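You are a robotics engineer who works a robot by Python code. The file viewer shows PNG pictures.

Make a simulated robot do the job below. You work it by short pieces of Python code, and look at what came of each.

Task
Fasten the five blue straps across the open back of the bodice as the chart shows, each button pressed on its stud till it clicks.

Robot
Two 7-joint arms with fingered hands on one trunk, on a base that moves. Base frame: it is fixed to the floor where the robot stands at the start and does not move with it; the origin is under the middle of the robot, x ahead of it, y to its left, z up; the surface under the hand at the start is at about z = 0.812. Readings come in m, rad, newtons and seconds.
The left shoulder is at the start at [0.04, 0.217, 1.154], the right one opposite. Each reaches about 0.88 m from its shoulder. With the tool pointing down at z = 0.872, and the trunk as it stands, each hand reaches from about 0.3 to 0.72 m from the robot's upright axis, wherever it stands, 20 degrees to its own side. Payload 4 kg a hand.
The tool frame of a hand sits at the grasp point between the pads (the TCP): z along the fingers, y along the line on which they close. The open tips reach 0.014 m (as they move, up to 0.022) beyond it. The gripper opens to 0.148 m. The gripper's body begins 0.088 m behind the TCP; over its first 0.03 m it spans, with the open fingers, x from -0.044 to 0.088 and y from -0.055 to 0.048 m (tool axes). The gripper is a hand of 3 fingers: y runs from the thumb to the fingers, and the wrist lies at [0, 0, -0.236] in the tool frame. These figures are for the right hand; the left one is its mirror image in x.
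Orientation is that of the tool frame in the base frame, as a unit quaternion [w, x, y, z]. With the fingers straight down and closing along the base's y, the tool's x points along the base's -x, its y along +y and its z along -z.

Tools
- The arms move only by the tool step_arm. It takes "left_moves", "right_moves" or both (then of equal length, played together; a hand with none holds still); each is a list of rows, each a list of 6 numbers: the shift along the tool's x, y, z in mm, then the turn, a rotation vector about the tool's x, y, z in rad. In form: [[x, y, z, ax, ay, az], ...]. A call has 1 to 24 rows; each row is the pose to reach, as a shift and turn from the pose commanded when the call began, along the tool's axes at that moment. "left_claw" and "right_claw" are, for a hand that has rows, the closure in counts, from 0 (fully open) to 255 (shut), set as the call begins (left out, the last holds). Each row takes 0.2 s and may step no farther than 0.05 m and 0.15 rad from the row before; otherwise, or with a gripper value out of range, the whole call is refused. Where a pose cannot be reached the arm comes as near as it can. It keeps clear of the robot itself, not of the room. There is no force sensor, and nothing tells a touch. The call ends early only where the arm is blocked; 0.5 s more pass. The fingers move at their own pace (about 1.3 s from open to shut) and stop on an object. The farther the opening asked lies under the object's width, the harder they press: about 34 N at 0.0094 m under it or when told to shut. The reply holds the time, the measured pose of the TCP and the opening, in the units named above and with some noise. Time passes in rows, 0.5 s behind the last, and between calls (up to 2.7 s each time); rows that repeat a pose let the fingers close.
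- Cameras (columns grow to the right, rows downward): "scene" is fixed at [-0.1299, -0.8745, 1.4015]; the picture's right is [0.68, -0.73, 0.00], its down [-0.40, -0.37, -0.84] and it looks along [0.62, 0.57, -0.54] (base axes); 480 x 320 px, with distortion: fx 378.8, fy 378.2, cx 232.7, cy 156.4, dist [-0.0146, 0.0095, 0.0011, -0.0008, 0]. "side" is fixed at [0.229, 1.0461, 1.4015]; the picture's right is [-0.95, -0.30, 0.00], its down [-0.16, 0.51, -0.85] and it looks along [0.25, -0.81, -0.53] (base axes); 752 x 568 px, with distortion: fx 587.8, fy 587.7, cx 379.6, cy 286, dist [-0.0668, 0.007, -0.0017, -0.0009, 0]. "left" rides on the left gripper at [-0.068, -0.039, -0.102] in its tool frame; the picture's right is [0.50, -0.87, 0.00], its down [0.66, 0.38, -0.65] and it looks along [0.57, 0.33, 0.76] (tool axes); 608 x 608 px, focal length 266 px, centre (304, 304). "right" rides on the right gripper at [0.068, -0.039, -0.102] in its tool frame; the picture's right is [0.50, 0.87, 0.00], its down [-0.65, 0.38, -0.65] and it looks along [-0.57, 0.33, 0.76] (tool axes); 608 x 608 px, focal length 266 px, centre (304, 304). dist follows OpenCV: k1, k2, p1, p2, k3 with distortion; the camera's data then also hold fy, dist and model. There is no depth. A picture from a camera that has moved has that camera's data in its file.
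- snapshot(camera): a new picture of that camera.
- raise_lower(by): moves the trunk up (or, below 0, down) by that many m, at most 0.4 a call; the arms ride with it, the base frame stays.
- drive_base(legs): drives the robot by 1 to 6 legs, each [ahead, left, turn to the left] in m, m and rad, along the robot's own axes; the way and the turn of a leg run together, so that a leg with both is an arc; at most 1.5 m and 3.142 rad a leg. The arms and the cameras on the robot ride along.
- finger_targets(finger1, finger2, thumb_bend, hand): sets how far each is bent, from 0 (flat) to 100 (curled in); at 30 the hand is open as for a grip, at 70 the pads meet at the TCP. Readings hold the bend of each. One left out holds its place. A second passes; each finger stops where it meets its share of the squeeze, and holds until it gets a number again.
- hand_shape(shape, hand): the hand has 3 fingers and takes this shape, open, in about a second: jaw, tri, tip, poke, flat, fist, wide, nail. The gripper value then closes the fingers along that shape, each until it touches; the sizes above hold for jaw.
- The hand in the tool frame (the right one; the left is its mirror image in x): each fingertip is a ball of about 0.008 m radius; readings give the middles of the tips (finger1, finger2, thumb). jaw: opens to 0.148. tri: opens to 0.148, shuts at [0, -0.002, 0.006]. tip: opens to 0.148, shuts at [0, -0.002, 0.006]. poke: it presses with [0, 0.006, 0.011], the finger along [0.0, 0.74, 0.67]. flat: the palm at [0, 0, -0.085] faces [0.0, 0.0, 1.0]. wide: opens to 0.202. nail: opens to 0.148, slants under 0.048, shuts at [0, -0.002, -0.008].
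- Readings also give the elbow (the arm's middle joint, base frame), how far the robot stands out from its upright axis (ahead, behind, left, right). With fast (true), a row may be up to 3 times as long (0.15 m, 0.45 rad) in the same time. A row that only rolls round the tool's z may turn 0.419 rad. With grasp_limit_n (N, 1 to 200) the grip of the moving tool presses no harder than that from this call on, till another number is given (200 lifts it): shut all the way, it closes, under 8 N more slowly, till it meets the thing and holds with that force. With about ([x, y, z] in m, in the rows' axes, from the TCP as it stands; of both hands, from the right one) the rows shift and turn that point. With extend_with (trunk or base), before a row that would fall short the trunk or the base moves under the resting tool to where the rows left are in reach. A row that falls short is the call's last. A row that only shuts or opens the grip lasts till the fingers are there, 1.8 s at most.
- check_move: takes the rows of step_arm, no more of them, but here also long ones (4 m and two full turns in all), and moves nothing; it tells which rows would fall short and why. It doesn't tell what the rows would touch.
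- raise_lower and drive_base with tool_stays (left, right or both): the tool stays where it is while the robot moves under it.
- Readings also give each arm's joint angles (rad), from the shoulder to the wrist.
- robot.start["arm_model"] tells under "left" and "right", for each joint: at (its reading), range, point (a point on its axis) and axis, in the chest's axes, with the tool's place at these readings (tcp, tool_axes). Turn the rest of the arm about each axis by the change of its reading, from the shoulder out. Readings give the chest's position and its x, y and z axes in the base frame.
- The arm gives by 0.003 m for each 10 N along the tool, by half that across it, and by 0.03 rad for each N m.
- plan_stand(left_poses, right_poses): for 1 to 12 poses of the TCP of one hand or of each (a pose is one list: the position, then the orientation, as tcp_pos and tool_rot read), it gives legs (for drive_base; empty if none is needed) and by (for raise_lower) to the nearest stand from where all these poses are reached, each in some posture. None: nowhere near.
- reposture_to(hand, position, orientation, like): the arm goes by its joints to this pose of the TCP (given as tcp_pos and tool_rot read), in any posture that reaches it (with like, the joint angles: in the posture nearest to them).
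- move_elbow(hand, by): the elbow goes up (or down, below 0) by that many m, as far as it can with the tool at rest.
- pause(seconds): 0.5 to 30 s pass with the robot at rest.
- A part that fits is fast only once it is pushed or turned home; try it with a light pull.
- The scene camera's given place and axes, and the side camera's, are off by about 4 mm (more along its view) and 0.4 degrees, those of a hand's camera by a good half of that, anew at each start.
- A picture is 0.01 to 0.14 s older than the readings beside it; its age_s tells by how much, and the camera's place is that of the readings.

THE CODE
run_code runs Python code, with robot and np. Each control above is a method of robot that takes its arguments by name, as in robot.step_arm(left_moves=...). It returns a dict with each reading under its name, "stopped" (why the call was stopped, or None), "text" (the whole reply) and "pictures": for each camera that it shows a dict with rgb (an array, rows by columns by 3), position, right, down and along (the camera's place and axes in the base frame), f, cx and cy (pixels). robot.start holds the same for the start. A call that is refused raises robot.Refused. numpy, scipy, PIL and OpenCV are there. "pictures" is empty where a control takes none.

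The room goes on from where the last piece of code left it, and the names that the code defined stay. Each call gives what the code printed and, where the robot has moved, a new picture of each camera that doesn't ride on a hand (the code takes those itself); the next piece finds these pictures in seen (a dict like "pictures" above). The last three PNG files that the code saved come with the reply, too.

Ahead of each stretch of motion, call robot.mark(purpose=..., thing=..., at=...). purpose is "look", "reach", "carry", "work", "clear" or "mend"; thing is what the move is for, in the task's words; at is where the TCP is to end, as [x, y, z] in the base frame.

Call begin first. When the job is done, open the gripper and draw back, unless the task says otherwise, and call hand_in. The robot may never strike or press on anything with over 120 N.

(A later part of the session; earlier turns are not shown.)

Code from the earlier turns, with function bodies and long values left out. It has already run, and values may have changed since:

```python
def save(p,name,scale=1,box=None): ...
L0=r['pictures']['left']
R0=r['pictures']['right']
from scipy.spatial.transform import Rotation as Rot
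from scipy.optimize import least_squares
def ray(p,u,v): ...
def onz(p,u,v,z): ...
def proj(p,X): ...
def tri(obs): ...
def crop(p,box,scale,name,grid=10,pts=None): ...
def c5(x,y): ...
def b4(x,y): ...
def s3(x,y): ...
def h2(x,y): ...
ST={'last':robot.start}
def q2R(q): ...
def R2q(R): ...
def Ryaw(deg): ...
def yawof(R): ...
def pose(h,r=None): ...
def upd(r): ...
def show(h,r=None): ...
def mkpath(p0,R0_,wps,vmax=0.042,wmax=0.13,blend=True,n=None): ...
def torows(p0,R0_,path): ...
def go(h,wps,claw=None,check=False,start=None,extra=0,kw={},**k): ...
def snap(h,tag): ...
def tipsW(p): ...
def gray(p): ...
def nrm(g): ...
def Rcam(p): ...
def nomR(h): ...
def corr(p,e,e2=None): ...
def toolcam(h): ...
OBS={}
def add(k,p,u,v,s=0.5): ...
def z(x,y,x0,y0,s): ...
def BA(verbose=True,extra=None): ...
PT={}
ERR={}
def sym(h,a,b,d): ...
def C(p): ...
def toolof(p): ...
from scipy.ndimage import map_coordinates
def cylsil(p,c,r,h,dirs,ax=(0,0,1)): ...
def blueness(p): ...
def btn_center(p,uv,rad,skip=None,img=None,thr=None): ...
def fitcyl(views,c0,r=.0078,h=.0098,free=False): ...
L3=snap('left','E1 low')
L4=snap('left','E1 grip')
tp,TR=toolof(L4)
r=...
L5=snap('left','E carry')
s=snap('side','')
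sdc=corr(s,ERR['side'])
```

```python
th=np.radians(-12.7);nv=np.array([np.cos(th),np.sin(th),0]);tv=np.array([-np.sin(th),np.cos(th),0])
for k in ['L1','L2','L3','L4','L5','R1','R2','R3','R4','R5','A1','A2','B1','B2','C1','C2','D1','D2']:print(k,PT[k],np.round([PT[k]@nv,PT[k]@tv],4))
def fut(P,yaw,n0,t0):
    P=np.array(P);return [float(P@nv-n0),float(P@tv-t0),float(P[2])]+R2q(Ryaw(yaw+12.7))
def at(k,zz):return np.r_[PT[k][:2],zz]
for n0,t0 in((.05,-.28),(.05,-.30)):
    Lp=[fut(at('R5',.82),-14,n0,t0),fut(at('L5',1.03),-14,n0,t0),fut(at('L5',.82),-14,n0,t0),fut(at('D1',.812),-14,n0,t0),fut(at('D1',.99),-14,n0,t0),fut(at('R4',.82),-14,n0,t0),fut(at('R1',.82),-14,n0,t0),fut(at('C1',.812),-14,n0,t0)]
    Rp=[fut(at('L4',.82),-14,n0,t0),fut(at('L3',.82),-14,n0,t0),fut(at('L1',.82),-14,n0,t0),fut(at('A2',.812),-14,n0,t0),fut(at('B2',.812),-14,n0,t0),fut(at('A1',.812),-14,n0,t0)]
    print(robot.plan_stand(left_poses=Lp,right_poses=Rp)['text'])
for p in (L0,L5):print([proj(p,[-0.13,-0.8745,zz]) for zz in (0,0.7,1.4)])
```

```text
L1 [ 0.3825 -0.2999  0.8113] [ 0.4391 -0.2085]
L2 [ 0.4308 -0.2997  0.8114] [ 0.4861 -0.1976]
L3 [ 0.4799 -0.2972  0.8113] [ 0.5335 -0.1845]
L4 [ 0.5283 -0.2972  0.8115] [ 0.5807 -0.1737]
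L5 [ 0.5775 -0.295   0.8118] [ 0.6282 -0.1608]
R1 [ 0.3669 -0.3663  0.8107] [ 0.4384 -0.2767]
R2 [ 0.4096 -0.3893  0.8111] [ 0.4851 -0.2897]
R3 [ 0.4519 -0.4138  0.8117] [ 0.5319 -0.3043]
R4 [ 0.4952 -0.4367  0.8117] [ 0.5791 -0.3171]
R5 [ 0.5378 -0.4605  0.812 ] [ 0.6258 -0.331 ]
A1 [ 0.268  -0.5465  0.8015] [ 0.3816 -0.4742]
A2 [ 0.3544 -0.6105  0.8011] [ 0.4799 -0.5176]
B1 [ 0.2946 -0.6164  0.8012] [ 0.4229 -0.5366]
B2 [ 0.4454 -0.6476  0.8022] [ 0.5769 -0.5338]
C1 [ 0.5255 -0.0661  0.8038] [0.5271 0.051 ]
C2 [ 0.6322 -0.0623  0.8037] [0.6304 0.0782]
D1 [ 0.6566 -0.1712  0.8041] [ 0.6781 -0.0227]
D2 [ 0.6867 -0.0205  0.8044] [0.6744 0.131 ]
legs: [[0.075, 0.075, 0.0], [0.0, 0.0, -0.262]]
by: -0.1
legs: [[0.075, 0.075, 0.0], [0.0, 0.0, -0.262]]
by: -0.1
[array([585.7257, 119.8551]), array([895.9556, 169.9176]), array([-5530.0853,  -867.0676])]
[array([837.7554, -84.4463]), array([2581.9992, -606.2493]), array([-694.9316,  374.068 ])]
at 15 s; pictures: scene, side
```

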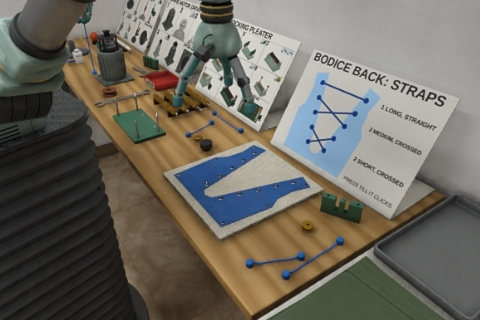

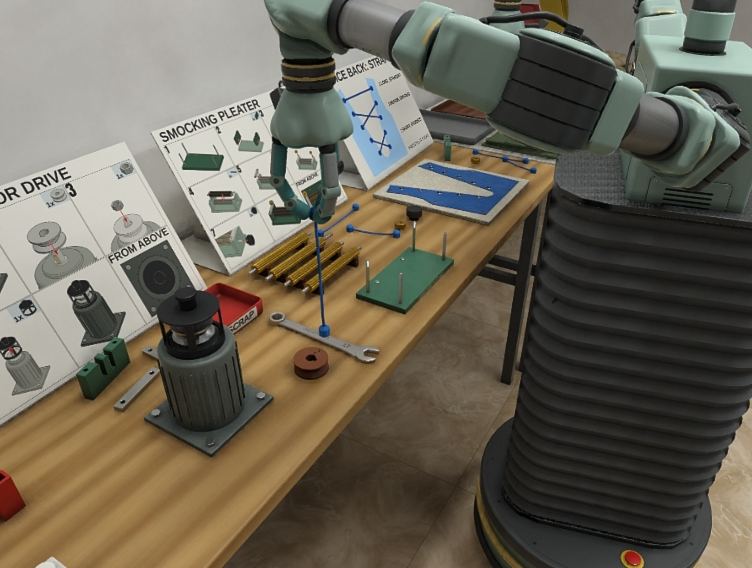

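```python
AM=robot.start['arm_model']
def fk(h,q):
    m=AM[h];pts=np.array(m['point'],float);ax=np.array(m['axis'],float);ax/=np.linalg.norm(ax,axis=1)[:,None]
    R=np.eye(3);t=np.zeros(3);out=[]
    for i in range(7):
        out.append(R@pts[i]+t)
        Ri=Rot.from_rotvec(ax[i]*(q[i]-m['at'][i])).as_matrix();t=R@(pts[i]-Ri@pts[i])+t;R=R@Ri
    return R@np.array(m['tcp'])+t,R@np.array(m['tool_axes']).T,out
def ik(h,P,R,q0,w=.003):
    m=AM[h];rg=np.array(m['range']);q0=np.clip(q0,rg[:,0]+.03,rg[:,1]-.03)
    def f(q):
        p,M,_=fk(h,q);return np.r_[p-P,.3*Rot.from_matrix(M@R.T).as_rotvec(),w*(q-q0)]
    s=least_squares(f,q0,bounds=(rg[:,0]+.02,rg[:,1]-.02));return s.x,np.linalg.norm(s.fun[:6])
ch=np.array([0.004,0,1.154])
n0,t0=.05,-.29
for h,items in (('left',[('R5',.82),('L5',1.03),('L5',.82),('D1',.812),('D1',.99),('R4',.82),('R1',.82),('R2',.82),('C1',.812)]),('right',[('L4',.82),('L3',.82),('L1',.82),('A2',.812),('B2',.812),('A1',.812),('R5',.82)])):
    for k,zz in items:
        f=fut(at(k,zz),-14,n0,t0)
        q,e=ik(h,np.array(f[:3])-ch,q2R(f[3:]).as_matrix(),np.array(robot.start[h+'_joint angles']))
        print(h,k,np.round(f[:3],3),robot.plan_stand(**{h+'_poses':[f]})['text'].replace('\n',' '),np.round(q,2),round(e,4))
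```

```text
left R5 [ 0.576 -0.041  0.82 ] legs: [[0.075, -0.075, 0.0]] by: -0.1 [ 1.47 -0.05 -1.77  0.92 -2.02  1.62 -1.09] 0.0001
left L5 [0.578 0.129 1.03 ] legs: [[0.075, 0.0, 0.0]] by: 0.0 [ 1.87  0.37 -1.76  1.26 -1.9   1.93 -1.35] 0.0
left L5 [0.578 0.129 0.82 ] legs: [[0.075, 0.0, 0.0]] by: 0.0 [ 1.49  0.37 -1.78  1.28 -2.04  1.58 -1.15] 0.0
left D1 [0.628 0.267 0.812] legs: [[0.075, 0.0, 0.0]] by: -0.1 [ 1.47  0.48 -1.79  0.95 -1.95  1.56 -1.59] 0.0001
left D1 [0.628 0.267 0.99 ] legs: [[0.075, 0.0, 0.0]] by: 0.0 [ 1.8   0.5  -1.84  1.   -1.92  1.88 -1.72] 0.0001
left R4 [ 0.529 -0.027  0.82 ] legs: [[0.075, 0.0, 0.0]] by: 0.0 [ 1.48  0.07 -1.76  1.27 -2.09  1.62 -0.87] 0.0
left R1 [0.388 0.013 0.82 ] legs: [] by: 0.0 [ 1.42  0.28 -1.73  1.95 -2.3   1.73 -0.42] 0.0001
left R2 [0.435 0.    0.82 ] legs: [] by: 0.0 [ 1.45  0.23 -1.74  1.75 -2.23  1.68 -0.56] 0.0
left C1 [0.477 0.341 0.812] legs: [] by: 0.0 [ 1.53  0.97 -1.87  1.73 -2.08  1.49 -1.25] 0.0
right L4 [0.531 0.116 0.82 ] legs: [[0.075, 0.075, 0.0]] by: 0.0 [-1.13  2.55  0.93  2.08 -1.69  0.79  2.76] 0.2676
right L3 [0.484 0.106 0.82 ] legs: [[0.075, 0.0, 0.0]] by: 0.0 [-1.13  2.55  0.93  2.15 -1.73  0.81  2.83] 0.2475
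right L1 [0.389 0.082 0.82 ] legs: [] by: 0.0 [-1.13  2.55  0.93  2.3  -1.81  0.84  2.98] 0.2142
right A2 [ 0.43  -0.228  0.812] legs: [] by: 0.0 [-1.13  2.55  0.53  2.04 -1.76  0.82  2.61] 0.0171
right B2 [ 0.527 -0.244  0.812] legs: [] by: 0.0 [-1.13  2.55  0.54  1.76 -1.48  0.83  2.22] 0.0483
right A1 [ 0.332 -0.184  0.812] legs: [] by: 0.0 [-1.13  2.55  0.58  2.34 -2.02  0.88  2.98] 0.0306
right R5 [ 0.576 -0.041  0.82 ] legs: [[0.075, 0.0, 0.0]] by: 0.0 [-1.13  2.55  0.81  1.9  -1.62  0.84  2.51] 0.1751
at 15 s; pictures: scene, side
```

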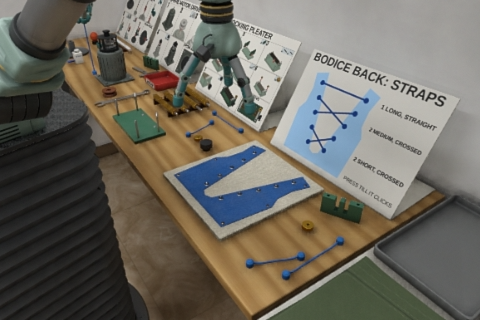

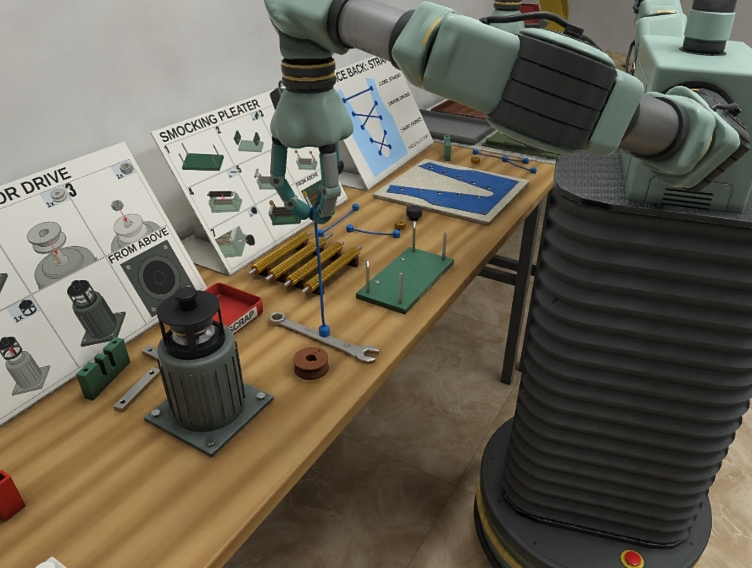

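```python
p0,Rr=pose('left')
def chk(n0,t0,items):
    qs=np.array(ST['last']['left_joint angles'])
    for k,zz,yw in items:
        f=fut(at(k,zz),yw,n0,t0)
        mid=(np.array([0.5,0.1,1.05]),Ryaw((yw+12.7)/2))
        rows=torows(p0,Rr,[mid,(np.r_[f[:2],max(f[2],0.98)],q2R(f[3:])),(np.array(f[:3]),q2R(f[3:]))])
        q,e=ik('left',np.array(f[:3])-ch,q2R(f[3:]).as_matrix(),np.array([1.5,.3,-1.8,1.4,-2,1.6,-.9+np.radians(yw)]))
        print(k,yw,np.round(f[:3],3),robot.check_move(left_moves=rows)['text'].split('\nleft fingertips')[0].replace('\n',' | '),np.round(q,2),round(e,4))
chk(.045,-.37,[('B1',.812,-102),('B1',.812,138),('B2',.812,-42),('A1',.812,-127),('A1',.812,113),('A2',.812,-67),('A2',.812,53),('D1',.812,-11),('D1',.812,-131),('C1',.812,-88),('R1',.82,-45),('R1',.82,6),('R1',.82,-160),('R5',.82,-14)])
```

```text
B1 -102 [ 0.378 -0.167  0.812] every row is in reach [ 1.41 -0.22 -1.74  1.46 -2.23  1.7  -1.95] 0.0
B1 138 [ 0.378 -0.167  0.812] every row is in reach [ 1.41 -0.22 -1.74  1.46 -2.23  1.7   2.24] 0.0
B2 -42 [ 0.532 -0.164  0.812] every row is in reach [ 1.39 -0.38 -1.69  0.62 -2.14  1.69 -1.58] 0.0009
A1 -127 [ 0.337 -0.104  0.812] every row is in reach [ 1.4  -0.06 -1.75  1.8  -2.31  1.74 -2.21] 0.0001
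A1 113 [ 0.337 -0.104  0.812] every row is in reach [ 1.38 -0.06 -1.73  1.8  -2.34  1.78  1.96] 0.0001
A2 -67 [ 0.435 -0.148  0.812] every row is in reach [ 1.43 -0.18 -1.76  1.31 -2.16  1.66 -1.5 ] 0.0
A2 53 [ 0.435 -0.148  0.812] every row is in reach [ 1.43 -0.18 -1.76  1.31 -2.16  1.66  0.59] 0.0
D1 -11 [0.633 0.347 0.812] every row is in reach [ 1.47  0.55 -1.8   0.8  -1.9   1.56 -1.76] 0.0001
D1 -131 [0.633 0.347 0.812] left hand would fall short: row 2, 3 (row 2: joint 7 at its end (1 is at the shoulder); short by 0.129 m and 0.454 rad; another posture of the arm reaches the last pose; with extend_with the robot looks for a place from which the rows are in reach) [ 1.83  0.55 -2.55  1.43 -1.63  0.84 -2.98] 0.0851
C1 -88 [0.482 0.421 0.812] every row is in reach [ 1.53  1.07 -1.87  1.58 -2.02  1.47 -2.79] 0.0
R1 -45 [0.393 0.093 0.82 ] every row is in reach [ 1.44  0.5  -1.76  2.07 -2.3   1.68 -1.05] 0.0001
R1 6 [0.393 0.093 0.82 ] every row is in reach [ 1.44  0.5  -1.76  2.07 -2.3   1.68 -0.16] 0.0001
R1 -160 [0.393 0.093 0.82 ] left hand would fall short: row 2 (row 2: joint 7 at its end (1 is at the shoulder); short by 0.006 m and 0.052 rad; another posture of the arm reaches the last pose; with extend_with the robot looks for a place from which the rows are in reach) [ 1.54  0.48 -1.89  2.07 -2.2   1.54 -2.97] 0.0
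R5 -14 [0.581 0.039 0.82 ] every row is in reach [ 1.49  0.15 -1.79  1.12 -2.01  1.59 -1.1 ] 0.0
at 15 s; pictures: scene, side
```

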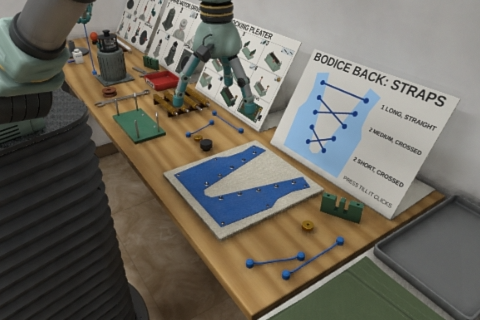

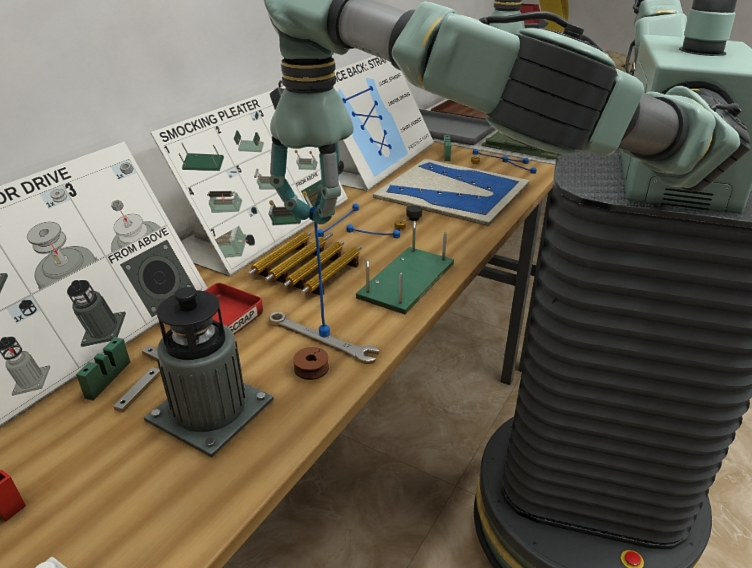

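```python
r=upd(robot.drive_base(legs=[[0.017,-0.368,-0.224]]))
print(r['text'])
L6=snap('left','after drive');save(L6,'a.png',2);print(toolof(L6)[0],yawof(toolof(L6)[1]))
```

```text
time_s: 17.9
left_tcp_pos: [0.558, -0.0635, 1.0867]
left_tool_rot: [0.001, 0.215, 0.977, 0.0]
left_opening: 0.0121
left_shape: jaw
left_bend: [68.0, 68.0, 67.0]
left_fingertips: [[-0.0103, 0.0072, 0.0052], [0.0102, 0.006, 0.0045], [-0.0003, -0.0106, 0.0056]]
left_joint angles: [2.168, 0.981, -1.957, 1.436, -2.016, 2.147, -2.103]
left_elbow: [0.3158, 0.0795, 1.2741]
right_tcp_pos: [0.2497, -0.8022, 1.0837]
right_tool_rot: [0.0, 0.114, 0.994, 0.001]
right_opening: 0.148
right_shape: jaw
right_bend: [30.0, 30.0, 30.0]
right_fingertips: [[0.0715, 0.0411, 0.0058], [-0.071, 0.0412, 0.0061], [-0.0005, -0.0819, 0.0064]]
right_joint angles: [-0.182, 2.347, 0.176, 2.04, -1.29, 1.419, 1.646]
right_elbow: [-0.018, -0.8487, 1.4045]
trunk travel left (down, up): [-0.325, 0.181]
robot x, y, heading: [-0.0216, -0.3632, -0.228]
stands out: [0.584, 0.276, 0.577, 0.552]
chest position: [-0.0199, -0.3612, 1.154]
chest axes: [[0.974, -0.2263, -0.0035], [0.2263, 0.9741, -0.0004], [0.0035, -0.0004, 1.0]]
[ 0.557  -0.0645  1.0881] -24.915203414044186
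at 18 s; pictures: scene, side, a.png
```

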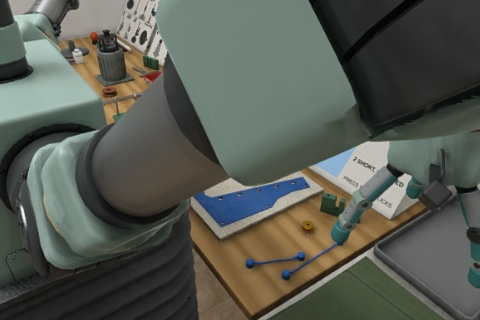

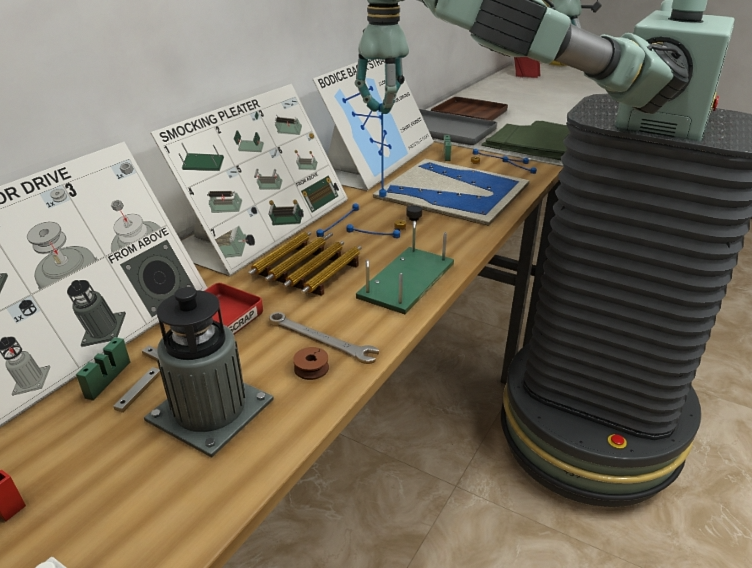

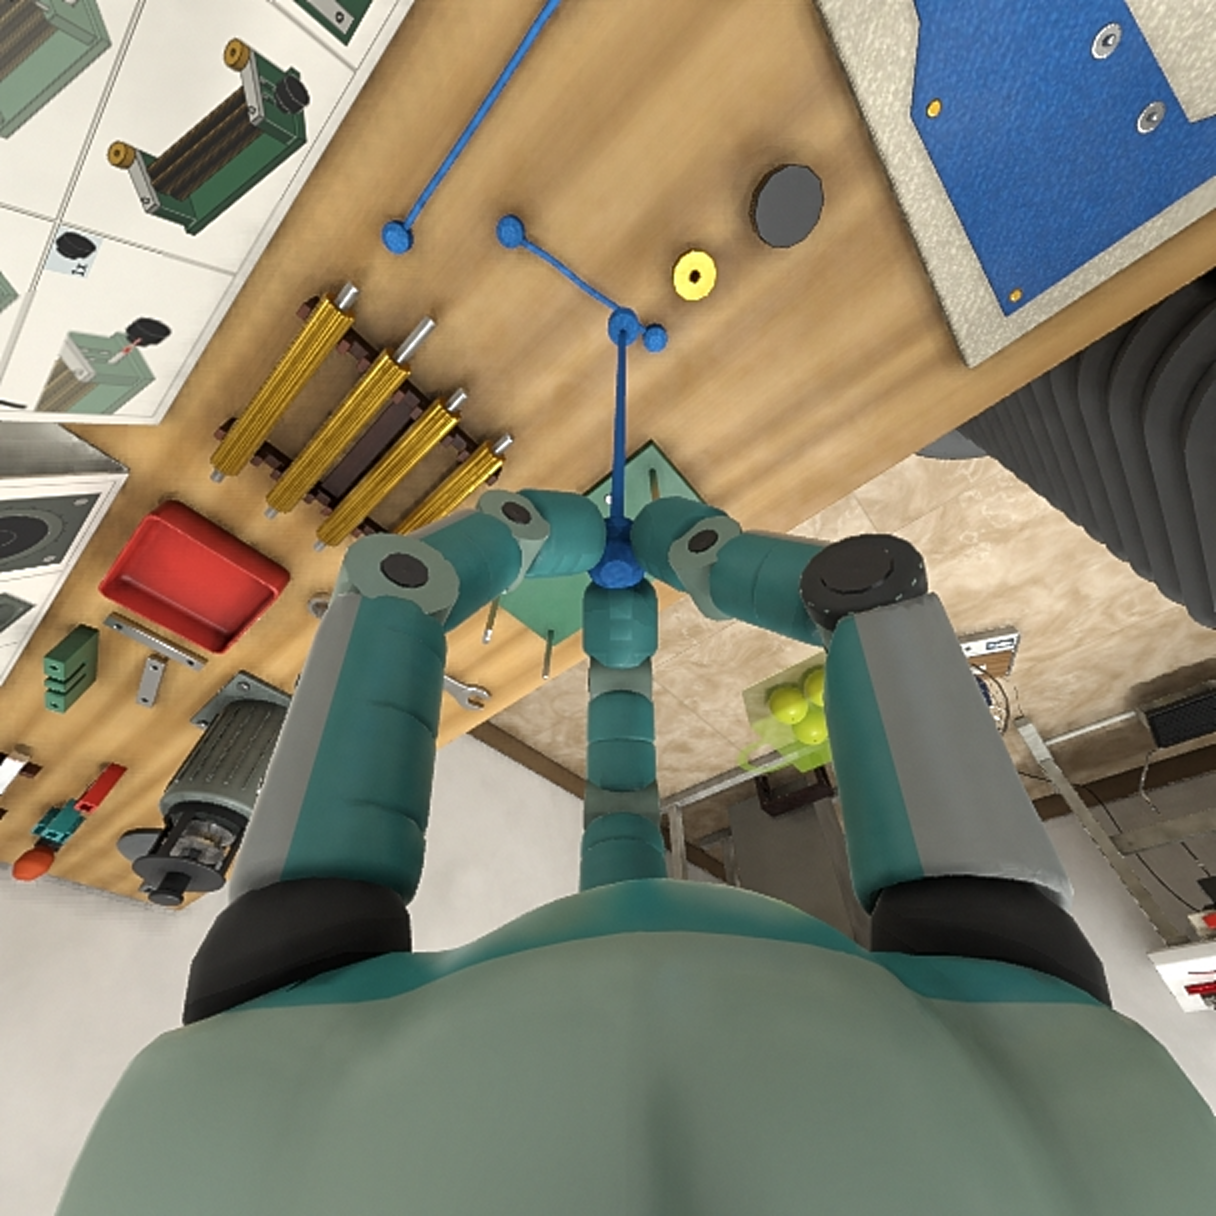

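```python
for k,uv in dict(L1=(1151,117),L2=(1106,41),pin=(1015,296),bcor=(971,367),C1=(654,338),C2=(510,231),D2=(397,237)).items():
    print(k,proj(C(L6),PT[k])-h2(*uv));add(k,L6,*h2(*uv),.6)
def nt(n,t,zz):return n*nv+t*tv+np.array([0,0,zz])
tp,TR=toolof(L6)
land=nt(0.618,-0.198,0)
r=go('left',[(land+[0,0.02,1.05],Ryaw(-20)),(land+[0,0,0.985],Ryaw(-18)),(nt(0.622,-0.29,0.925),Ryaw(-15)),(at('R5',0.885),Ryaw(-14))],start=(tp,TR),vmax=0.03)
L7=snap('left','R5 hi');save(L7,'a.png',2);print(toolof(L7)[0],yawof(toolof(L7)[1]))
crop(L7,(220,140,400,320),6,'b.png',pts=[proj(C(L7),PT['R5'])])
```

```text
L1 [ 0.0316 -0.4051]
L2 [ 0.9475 -1.1471]
pin [ 0.2749 -0.8616]
bcor [ 0.2205 -0.2978]
C1 [ 0.7739 -0.8435]
C2 [ 0.7889 -1.3699]
D2 [ 0.1543 -1.9036]
t=24.4 left p=[ 0.5395 -0.458   0.8849] yaw=-14.0 tilt=[ 0.1137 -0.014 ] open=0.0121 stopped=None
   tips [[-0.0103, 0.0072, 0.0052], [0.0102, 0.006, 0.0045], [-0.0003, -0.0106, 0.0056]] bend [68.0, 68.0, 67.0] 
   q [1.58, 0.199, -1.693, 1.262, -2.072, 1.751, -1.066] elbow [0.4299, -0.1987, 1.1522]
[ 0.5395 -0.4593  0.8833] -13.998006959040083
at 24 s; pictures: scene, side, a.png, b.png
```

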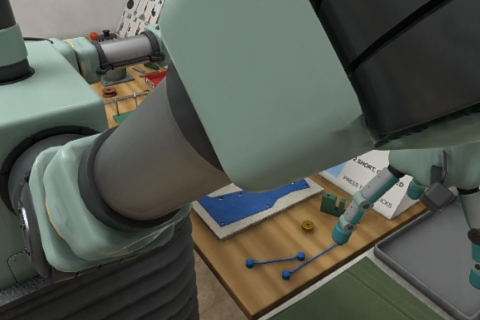

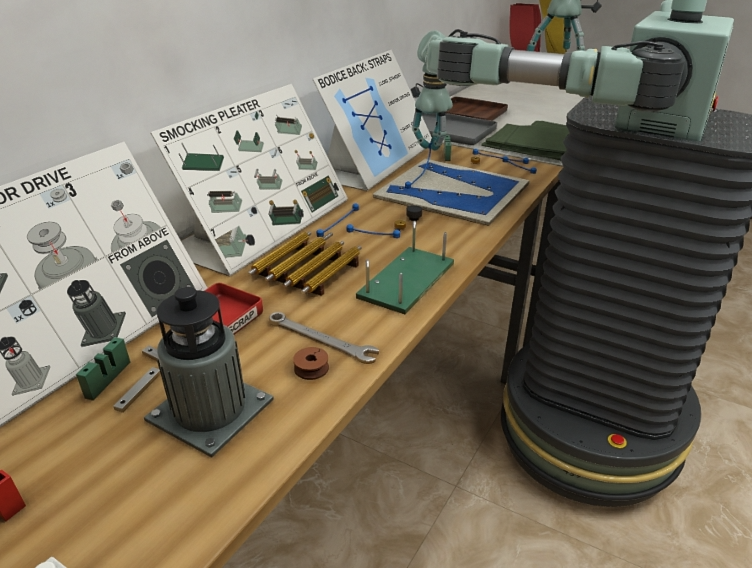

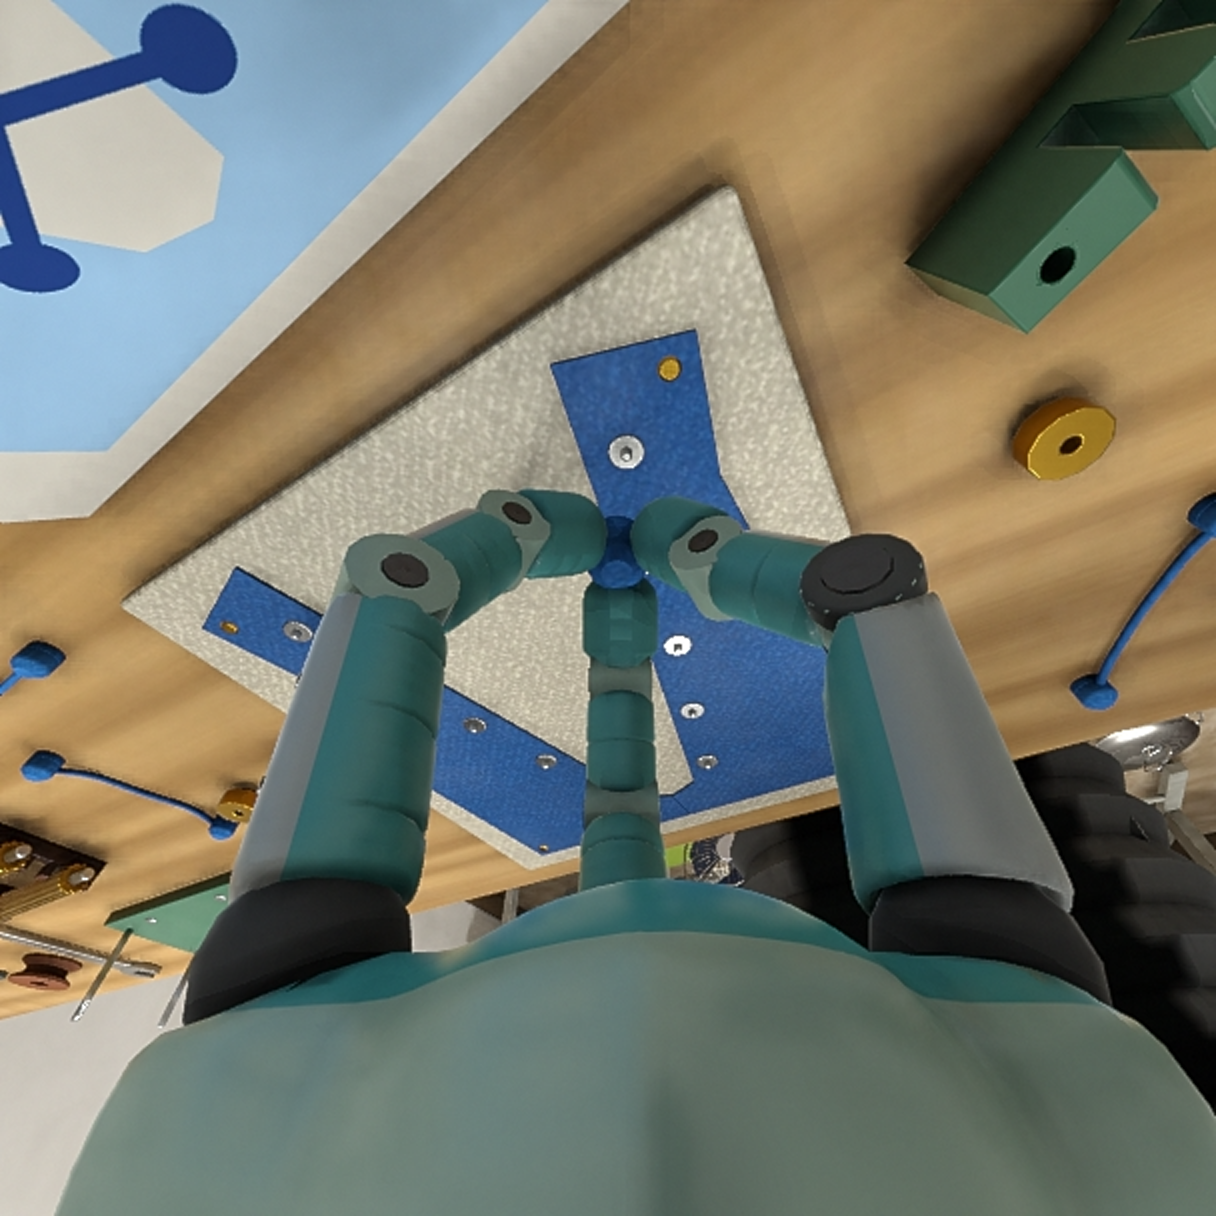

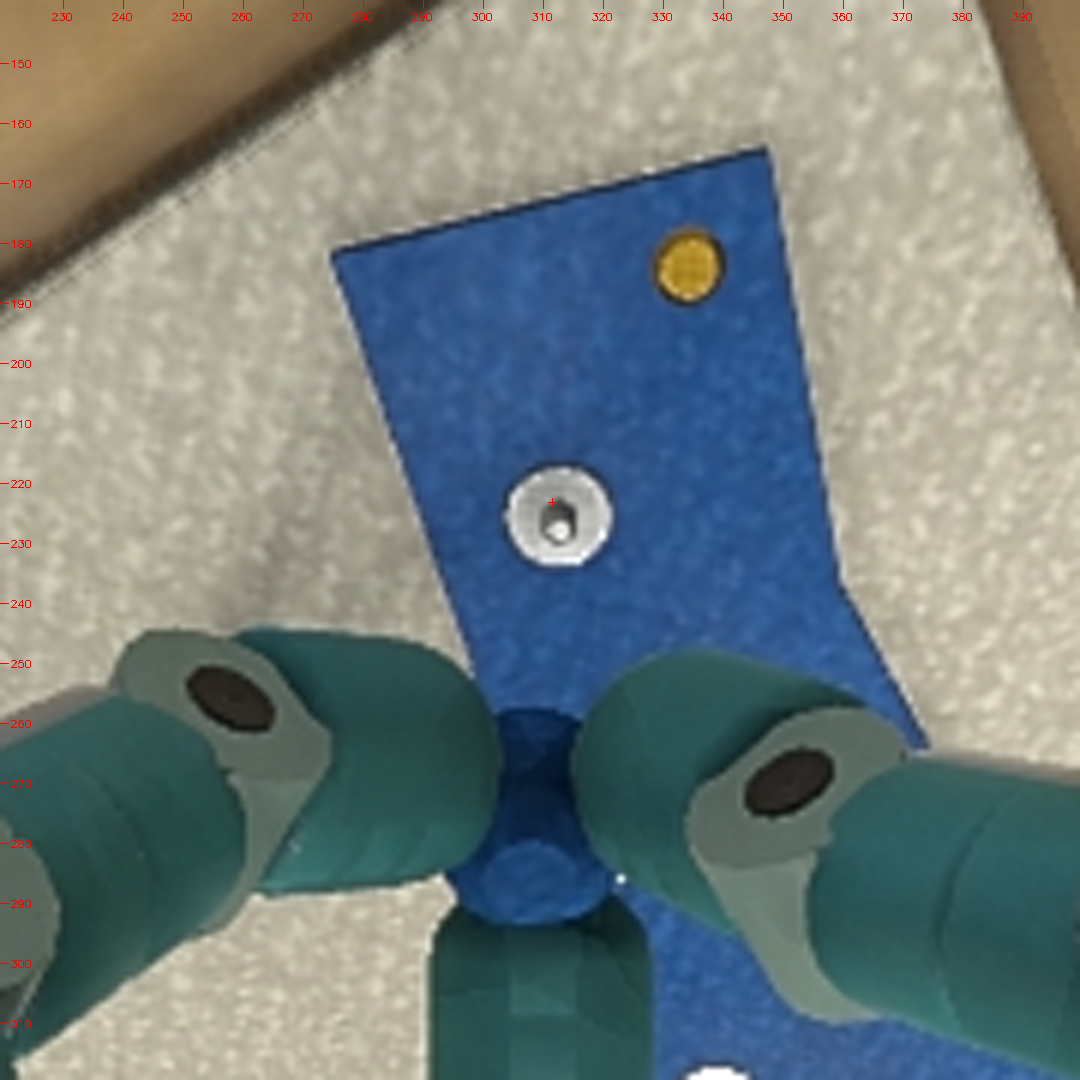

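```python
def stud_edge(p,X,r=.006):
    c=C(p);g=-blueness(p);t=np.radians(np.arange(0,360,7.5));P=[]
    s=np.arange(.55,1.6,.02)
    for a in t:
        uv=proj(c,X+np.outer(s*r,[np.cos(a),np.sin(a),0]))
        v=map_coordinates(g,[uv[:,1],uv[:,0]],order=1);hi=np.median(v[:8]);lo=np.median(v[-10:])
        if hi-lo<.2 or abs(hi)>.22:continue
        i=np.argmax(v<(hi+lo)/2);P.append(uv[i])
    return np.array(P)
def stud_uv(p,X,uv0=None,r=.006):
    c=C(p);X=np.array(X) if uv0 is None else onz(c,*uv0,X[2])
    for it in range(3):
        P=stud_edge(p,X,r)
        if len(P)<10:return None
        W=np.array([onz(c,u,v,X[2]) for u,v in P])[:,:2]
        s=least_squares(lambda x:np.r_[(np.linalg.norm(W-x[:2],axis=1)-x[2])*1000,(x[2]-r)*1000*(0.2 if len(P)>36 else 3)],np.r_[X[:2],r],loss='cauchy',f_scale=.2,x_scale=1e-3)
        X=np.r_[s.x[:2],X[2]]
    return proj(c,X),s.x[2],len(P),np.median(abs(s.fun))
def addstuds(p,d,s=.3):
    for k,uv in d.items():
        o=stud_uv(p,PT[k],uv);print(k,o,None if o is None else proj(C(p),PT[k])-o[0])
        if o is not None:
            OBS[k]=[q for q in OBS[k] if q[0] is not p];add(k,p,*o[0],s)
addstuds(L7,dict(R5=h2(626,452),R3=h2(678,645),R2=h2(692,711),R1=h2(707,762),L5=h2(297,631),L2=h2(474,725),L1=h2(546,761)))
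addstuds(L6,dict(L1=h2(1151,117),L2=h2(1106,41)))
addstuds(L0,dict(L1=h2(1187,92)))
add('pin',L7,*h2(543,848),.7);add('A2',L7,*h2(1210,514),3);add('A1',L7,*h2(1094,691),.8);add('D1',L7,*h2(38,660),.8);add('C2',L7,*h2(43,766),.8);add('C1',L7,*h2(222,827),1.)
add('pinR',L7,*h2(669,369));add('pinR',R0,*b4(131,406));add('pinL',L7,*h2(229,628));add('pinL',R0,*b4(580,711))
BA(['L1','L2','L3','L4','L5','R1','R2','R3','R4','R5','pinR','E1','A1','A2','C1','D1'])
print(toolof(L7)[0])
```

```text
R5 (array([312.6972, 225.7921]), np.float64(0.006379512141877937), 48, np.float64(0.04731444274639913)) [-1.0525 -2.6118]
R3 (array([338.4637, 322.3577]), np.float64(0.006706808284966324), 48, np.float64(0.07477043683688789)) [-1.0675 -0.9279]
R2 (array([345.7191, 354.9579]), np.float64(0.006529274032724628), 48, np.float64(0.11608143611222932)) [-1.0223 -0.9156]
R1 (array([353.1118, 380.4315]), np.float64(0.006428664711985148), 48, np.float64(0.256146456697106)) [-1.3763 -0.699 ]
L5 (array([148.6707, 315.5657]), np.float64(0.006725317189162102), 37, np.float64(0.17228877253450256)) [-2.1608 -2.5358]
L2 (array([237.0519, 362.0627]), np.float64(0.006348517146848092), 48, np.float64(0.1640993672523336)) [34.515  17.3066]
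L1 (array([272.7641, 379.9027]), np.float64(0.006425964327959101), 48, np.float64(0.2383721011100662)) [28.0738 15.8183]
L1 (array([574.9052,  58.3627]), np.float64(0.006420952877608816), 48, np.float64(0.11599288284506581)) [ 0.1263 -0.7677]
L2 (array([552.6949,  20.3366]), np.float64(0.00638763095131782), 48, np.float64(0.07752619026356392)) [ 0.7526 -1.4836]
L1 (array([593.1867,  45.2701]), np.float64(0.006428260824621602), 48, np.float64(0.11594750119672381)) [-0.0406  0.1474]
cost 677.013787389527 n 330 fo [ 0.0025 -0.0018]
left [ -1.8242   1.484   -1.799   -5.4146  -1.7418 -14.1451] +- [0.2822 0.7438 1.9506 2.7268 1.6254 1.8899]
right [ 2.2387 -0.6684  0.4723 -3.0493  0.7375  3.1709] +- [1.6942 1.857  1.5306 3.4684 2.6158 2.5274]
scene [-0.1203  8.5305 -0.4187 -2.1642 -5.677  -1.4602] +- [3.1105 3.9269 3.9229 3.7077 2.8365 3.5544]
side [ 5.886   8.0866 15.4932 -0.437   3.3657 11.0788] +- [3.382  4.0716 4.7183 3.3097 2.943  4.0454]
R1 [ 0.3655 -0.3678  0.8153] +- [1.2 1.1 1.9] [(-0.3, -0.8), (0.8, -1.5), (0.0, -0.1), (-0.3, -0.1)]
R2 [ 0.4082 -0.3902  0.8153] +- [1.2 1.1 1.9] [(-0.2, -0.4), (0.5, -1.1), (-0.2, 0.1), (-0.1, -0.0)]
R3 [ 0.4506 -0.4145  0.8154] +- [1.2 1.1 1.9] [(-0.2, -0.4), (0.3, -0.6), (-0.1, 0.1), (-0.1, -0.0)]
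R4 [ 0.4943 -0.4368  0.8149] +- [1.5 1.3 2.3] [(-0.0, 0.0), (-0.0, -0.1), (-0.1, 0.1)]
R5 [ 0.5362 -0.4604  0.8159] +- [1.1 1.  2. ] [(0.1, 0.1), (0.3, -0.0), (0.0, 0.0), (-0.0, -0.0)]
L1 [ 0.3842 -0.2993  0.8088] +- [1.2 1.2 2. ] [(-0.3, 0.5), (-0.7, 1.8), (0.2, 1.2), (26.2, 10.5), (-0.2, -0.1), (-0.2, -0.2)]
L2 [ 0.433  -0.2982  0.8087] +- [1.2 1.2 2. ] [(0.0, 0.5), (-1.0, 2.0), (0.3, 0.9), (32.2, 11.8), (-0.6, -0.4)]
L3 [ 0.4796 -0.2976  0.8138] +- [1.4 1.4 2.2] [(-0.1, -0.0), (0.0, 0.1), (-0.1, -0.1)]
L4 [ 0.5277 -0.2976  0.8145] +- [1.5 1.4 2.2] [(0.0, -0.0), (0.1, 0.1), (0.1, -0.2)]
L5 [ 0.5745 -0.2958  0.8173] +- [1.  1.4 2. ] [(0.4, -0.2), (0.7, -0.9), (-0.4, -0.1), (-0.1, -0.1)]
A1 [ 0.2676 -0.5468  0.8038] +- [1.9 1.4 2.2] [(0.0, 0.0), (0.2, -0.4), (-0.1, -0.1)]
A2 [ 0.3539 -0.6097  0.8031] +- [1.5 1.5 2.4] [(0.3, -0.5), (-0.8, 0.5), (0.6, -0.3), (4.3, -0.4)]
C1 [ 0.5264 -0.0643  0.8072] +- [1.1 1.2 2.1] [(-0.2, -0.5), (-0.7, -0.3), (0.7, 0.5), (-0.1, -0.2), (0.8, 0.3), (-0.8, -3.7)]
D1 [ 0.6539 -0.1715  0.8097] +- [1.3 2.1 2.2] [(-0.4, -0.0), (0.5, -0.7), (0.8, 0.2), (-0.1, -0.4)]
E1 [0.511  0.4713 0.8076] +- [1. 1. 2.] [(0.2, 0.3), (0.1, 0.3), (-0.0, -0.1), (0.1, 0.1), (-0.1, 0.0)]
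pinR [ 0.5471 -0.4883  0.8147] +- [1.1 1.1 2.1] [(0.0, -0.0), (0.0, 0.0)]
[ 0.5389 -0.4594  0.8846]
at 24 s; pictures: none, as the robot has not moved
```

```python
def drop(k,p):OBS[k]=[q for q in OBS[k] if q[0] is not p]
drop('L1',L7);drop('L2',L7);drop('A2',L7)
add('L3',L7,237.05,362.06,.3);add('L2',L7,272.76,379.9,.3)
BA(['L1','L2','L3','L4','L5','R1','R2','R3','R4','R5','pinR','E1','A1','A2','C1','D1'])
print(toolof(L7)[0])
def toolray(h,u,v,zt):
    c=corr(toolcam(h),ERR[h]);return onz(c,u,v,zt)
tp,TR=toolof(L3);print('E1 in tool before closing',TR.inv().apply(PT['E1']-tp),'ray',toolray('left',309.8,274,.0098))
tp,TR=toolof(L4);g=TR.inv().apply(PT['E1']-tp);print('at closing',g,toolray('left',308.6,276.4,g[2]))
```

```text
cost 80.33679834932781 n 328 fo [ 0.0023 -0.0016]
left [-2.26    1.9993 -0.9688  0.0499  0.1038 -6.4323] +- [0.2637 0.7019 1.8401 2.1826 1.5317 1.4494]
right [ 3.5455 -0.4267  1.4978  0.6237 -0.6541  2.6563] +- [1.6523 1.7812 1.4633 3.2737 2.5638 2.4145]
scene [-0.586   4.8596 -1.9958 -7.1854 -5.5236  2.044 ] +- [3.0427 3.6037 3.8198 3.4515 2.7955 3.4044]
side [ 6.0949  1.5889  6.9669 -7.3849  4.2127  3.9886] +- [3.1913 3.3734 4.03   2.7384 2.7371 3.4777]
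R1 [ 0.3657 -0.3666  0.8118] +- [1.2 1.  1.7] [(-0.1, -0.2), (0.1, -0.3), (0.1, 0.3), (-0.1, 0.0)]
R2 [ 0.4085 -0.3893  0.8121] +- [1.1 1.  1.7] [(-0.0, 0.1), (-0.0, -0.2), (-0.1, 0.4), (-0.0, 0.0)]
R3 [ 0.451  -0.4139  0.8125] +- [1.1 1.  1.8] [(-0.1, -0.0), (-0.1, -0.0), (-0.0, 0.3), (-0.0, 0.0)]
R4 [ 0.494  -0.4366  0.8129] +- [1.4 1.2 2.2] [(-0.1, 0.1), (-0.0, -0.0), (-0.1, 0.1)]
R5 [ 0.5366 -0.4602  0.8132] +- [1.  1.  1.9] [(0.1, 0.3), (0.2, 0.1), (0.1, 0.0), (0.0, -0.0)]
L1 [ 0.3817 -0.3001  0.8124] +- [1.1 1.1 1.8] [(0.1, 0.2), (0.0, 0.1), (-0.1, 0.2), (-0.1, -0.0), (0.1, 0.0)]
L2 [ 0.4297 -0.2996  0.8119] +- [1.  1.  1.7] [(0.1, -0.1), (0.2, 0.3), (0.0, 0.2), (-0.0, -0.1), (-0.0, 0.1)]
L3 [ 0.4788 -0.2973  0.8125] +- [1.  1.2 1.8] [(-0.1, 0.0), (0.1, 0.1), (-0.2, -0.2), (0.0, -0.0)]
L4 [ 0.5272 -0.2973  0.8126] +- [1.4 1.3 2.1] [(-0.0, -0.0), (0.1, 0.1), (0.0, -0.2)]
L5 [ 0.5758 -0.2953  0.8134] +- [1.  1.3 1.8] [(0.1, -0.1), (0.1, -0.3), (-0.2, 0.1), (-0.0, -0.0)]
A1 [ 0.2672 -0.5457  0.8021] +- [1.8 1.2 2. ] [(-0.1, -0.0), (-0.2, 0.2), (0.1, 0.0)]
A2 [ 0.3532 -0.61    0.8023] +- [1.4 1.6 2.6] [(0.4, -0.6), (-0.7, 0.4), (0.2, -0.3)]
C1 [ 0.5254 -0.0659  0.8056] +- [1.1 1.1 1.9] [(-0.1, -0.3), (-0.3, -0.5), (0.2, 0.3), (-0.6, -0.3), (0.3, 0.1), (0.7, -0.5)]
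D1 [ 0.6557 -0.1714  0.8052] +- [1.2 1.9 2. ] [(-0.0, 0.3), (-0.1, -0.1), (0.1, 0.1), (0.0, -0.0)]
E1 [0.5106 0.4715 0.8052] +- [1.  0.9 1.9] [(0.0, 0.4), (-0.1, 0.2), (-0.0, -0.1), (0.1, 0.0), (-0.1, 0.0)]
pinR [ 0.5473 -0.4882  0.8121] +- [1. 1. 2.] [(0.1, -0.0), (0.1, 0.1)]
[ 0.5397 -0.4592  0.8833]
E1 in tool before closing [ 0.0004 -0.0002  0.0094] ray [ 0.0007 -0.0001  0.0098]
at closing [0.0005 0.     0.0083] [0.0008 0.0007 0.0083]
at 24 s; pictures: none, as the robot has not moved
```

```python
G=np.array([0.0008,0.0007,0.0085])
def tcp_for(X,zz,yaw,G):
    R=Ryaw(yaw);p=np.r_[X[:2],zz]-R.apply([G[0],G[1],0]);return p,R
r=go('left',[tcp_for(PT['R5'],0.852,-14,G)],start=toolof(L7),vmax=0.02)
L8=snap('left','R5 mid');print(toolof(L8)[0],yawof(toolof(L8)[1]))
crop(L8,(250,190,370,310),9,'b.png',pts=[proj(C(L8),PT['R5'])]);save(L8,'a.png',2)
```

```text
t=25.9 left p=[ 0.5365 -0.4613  0.8519] yaw=-13.9 tilt=[0.0139 0.1137] open=0.012 stopped=None
   tips [[-0.0103, 0.0072, 0.0052], [0.0102, 0.006, 0.0045], [-0.0003, -0.0106, 0.0056]] bend [68.0, 68.0, 67.0] 
   q [1.525, 0.187, -1.705, 1.244, -2.091, 1.703, -1.044] elbow [0.4283, -0.203, 1.1302]
[ 0.5367 -0.4606  0.8508] -13.949002645071573
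at 26 s; pictures: scene, side, b.png, a.png
```

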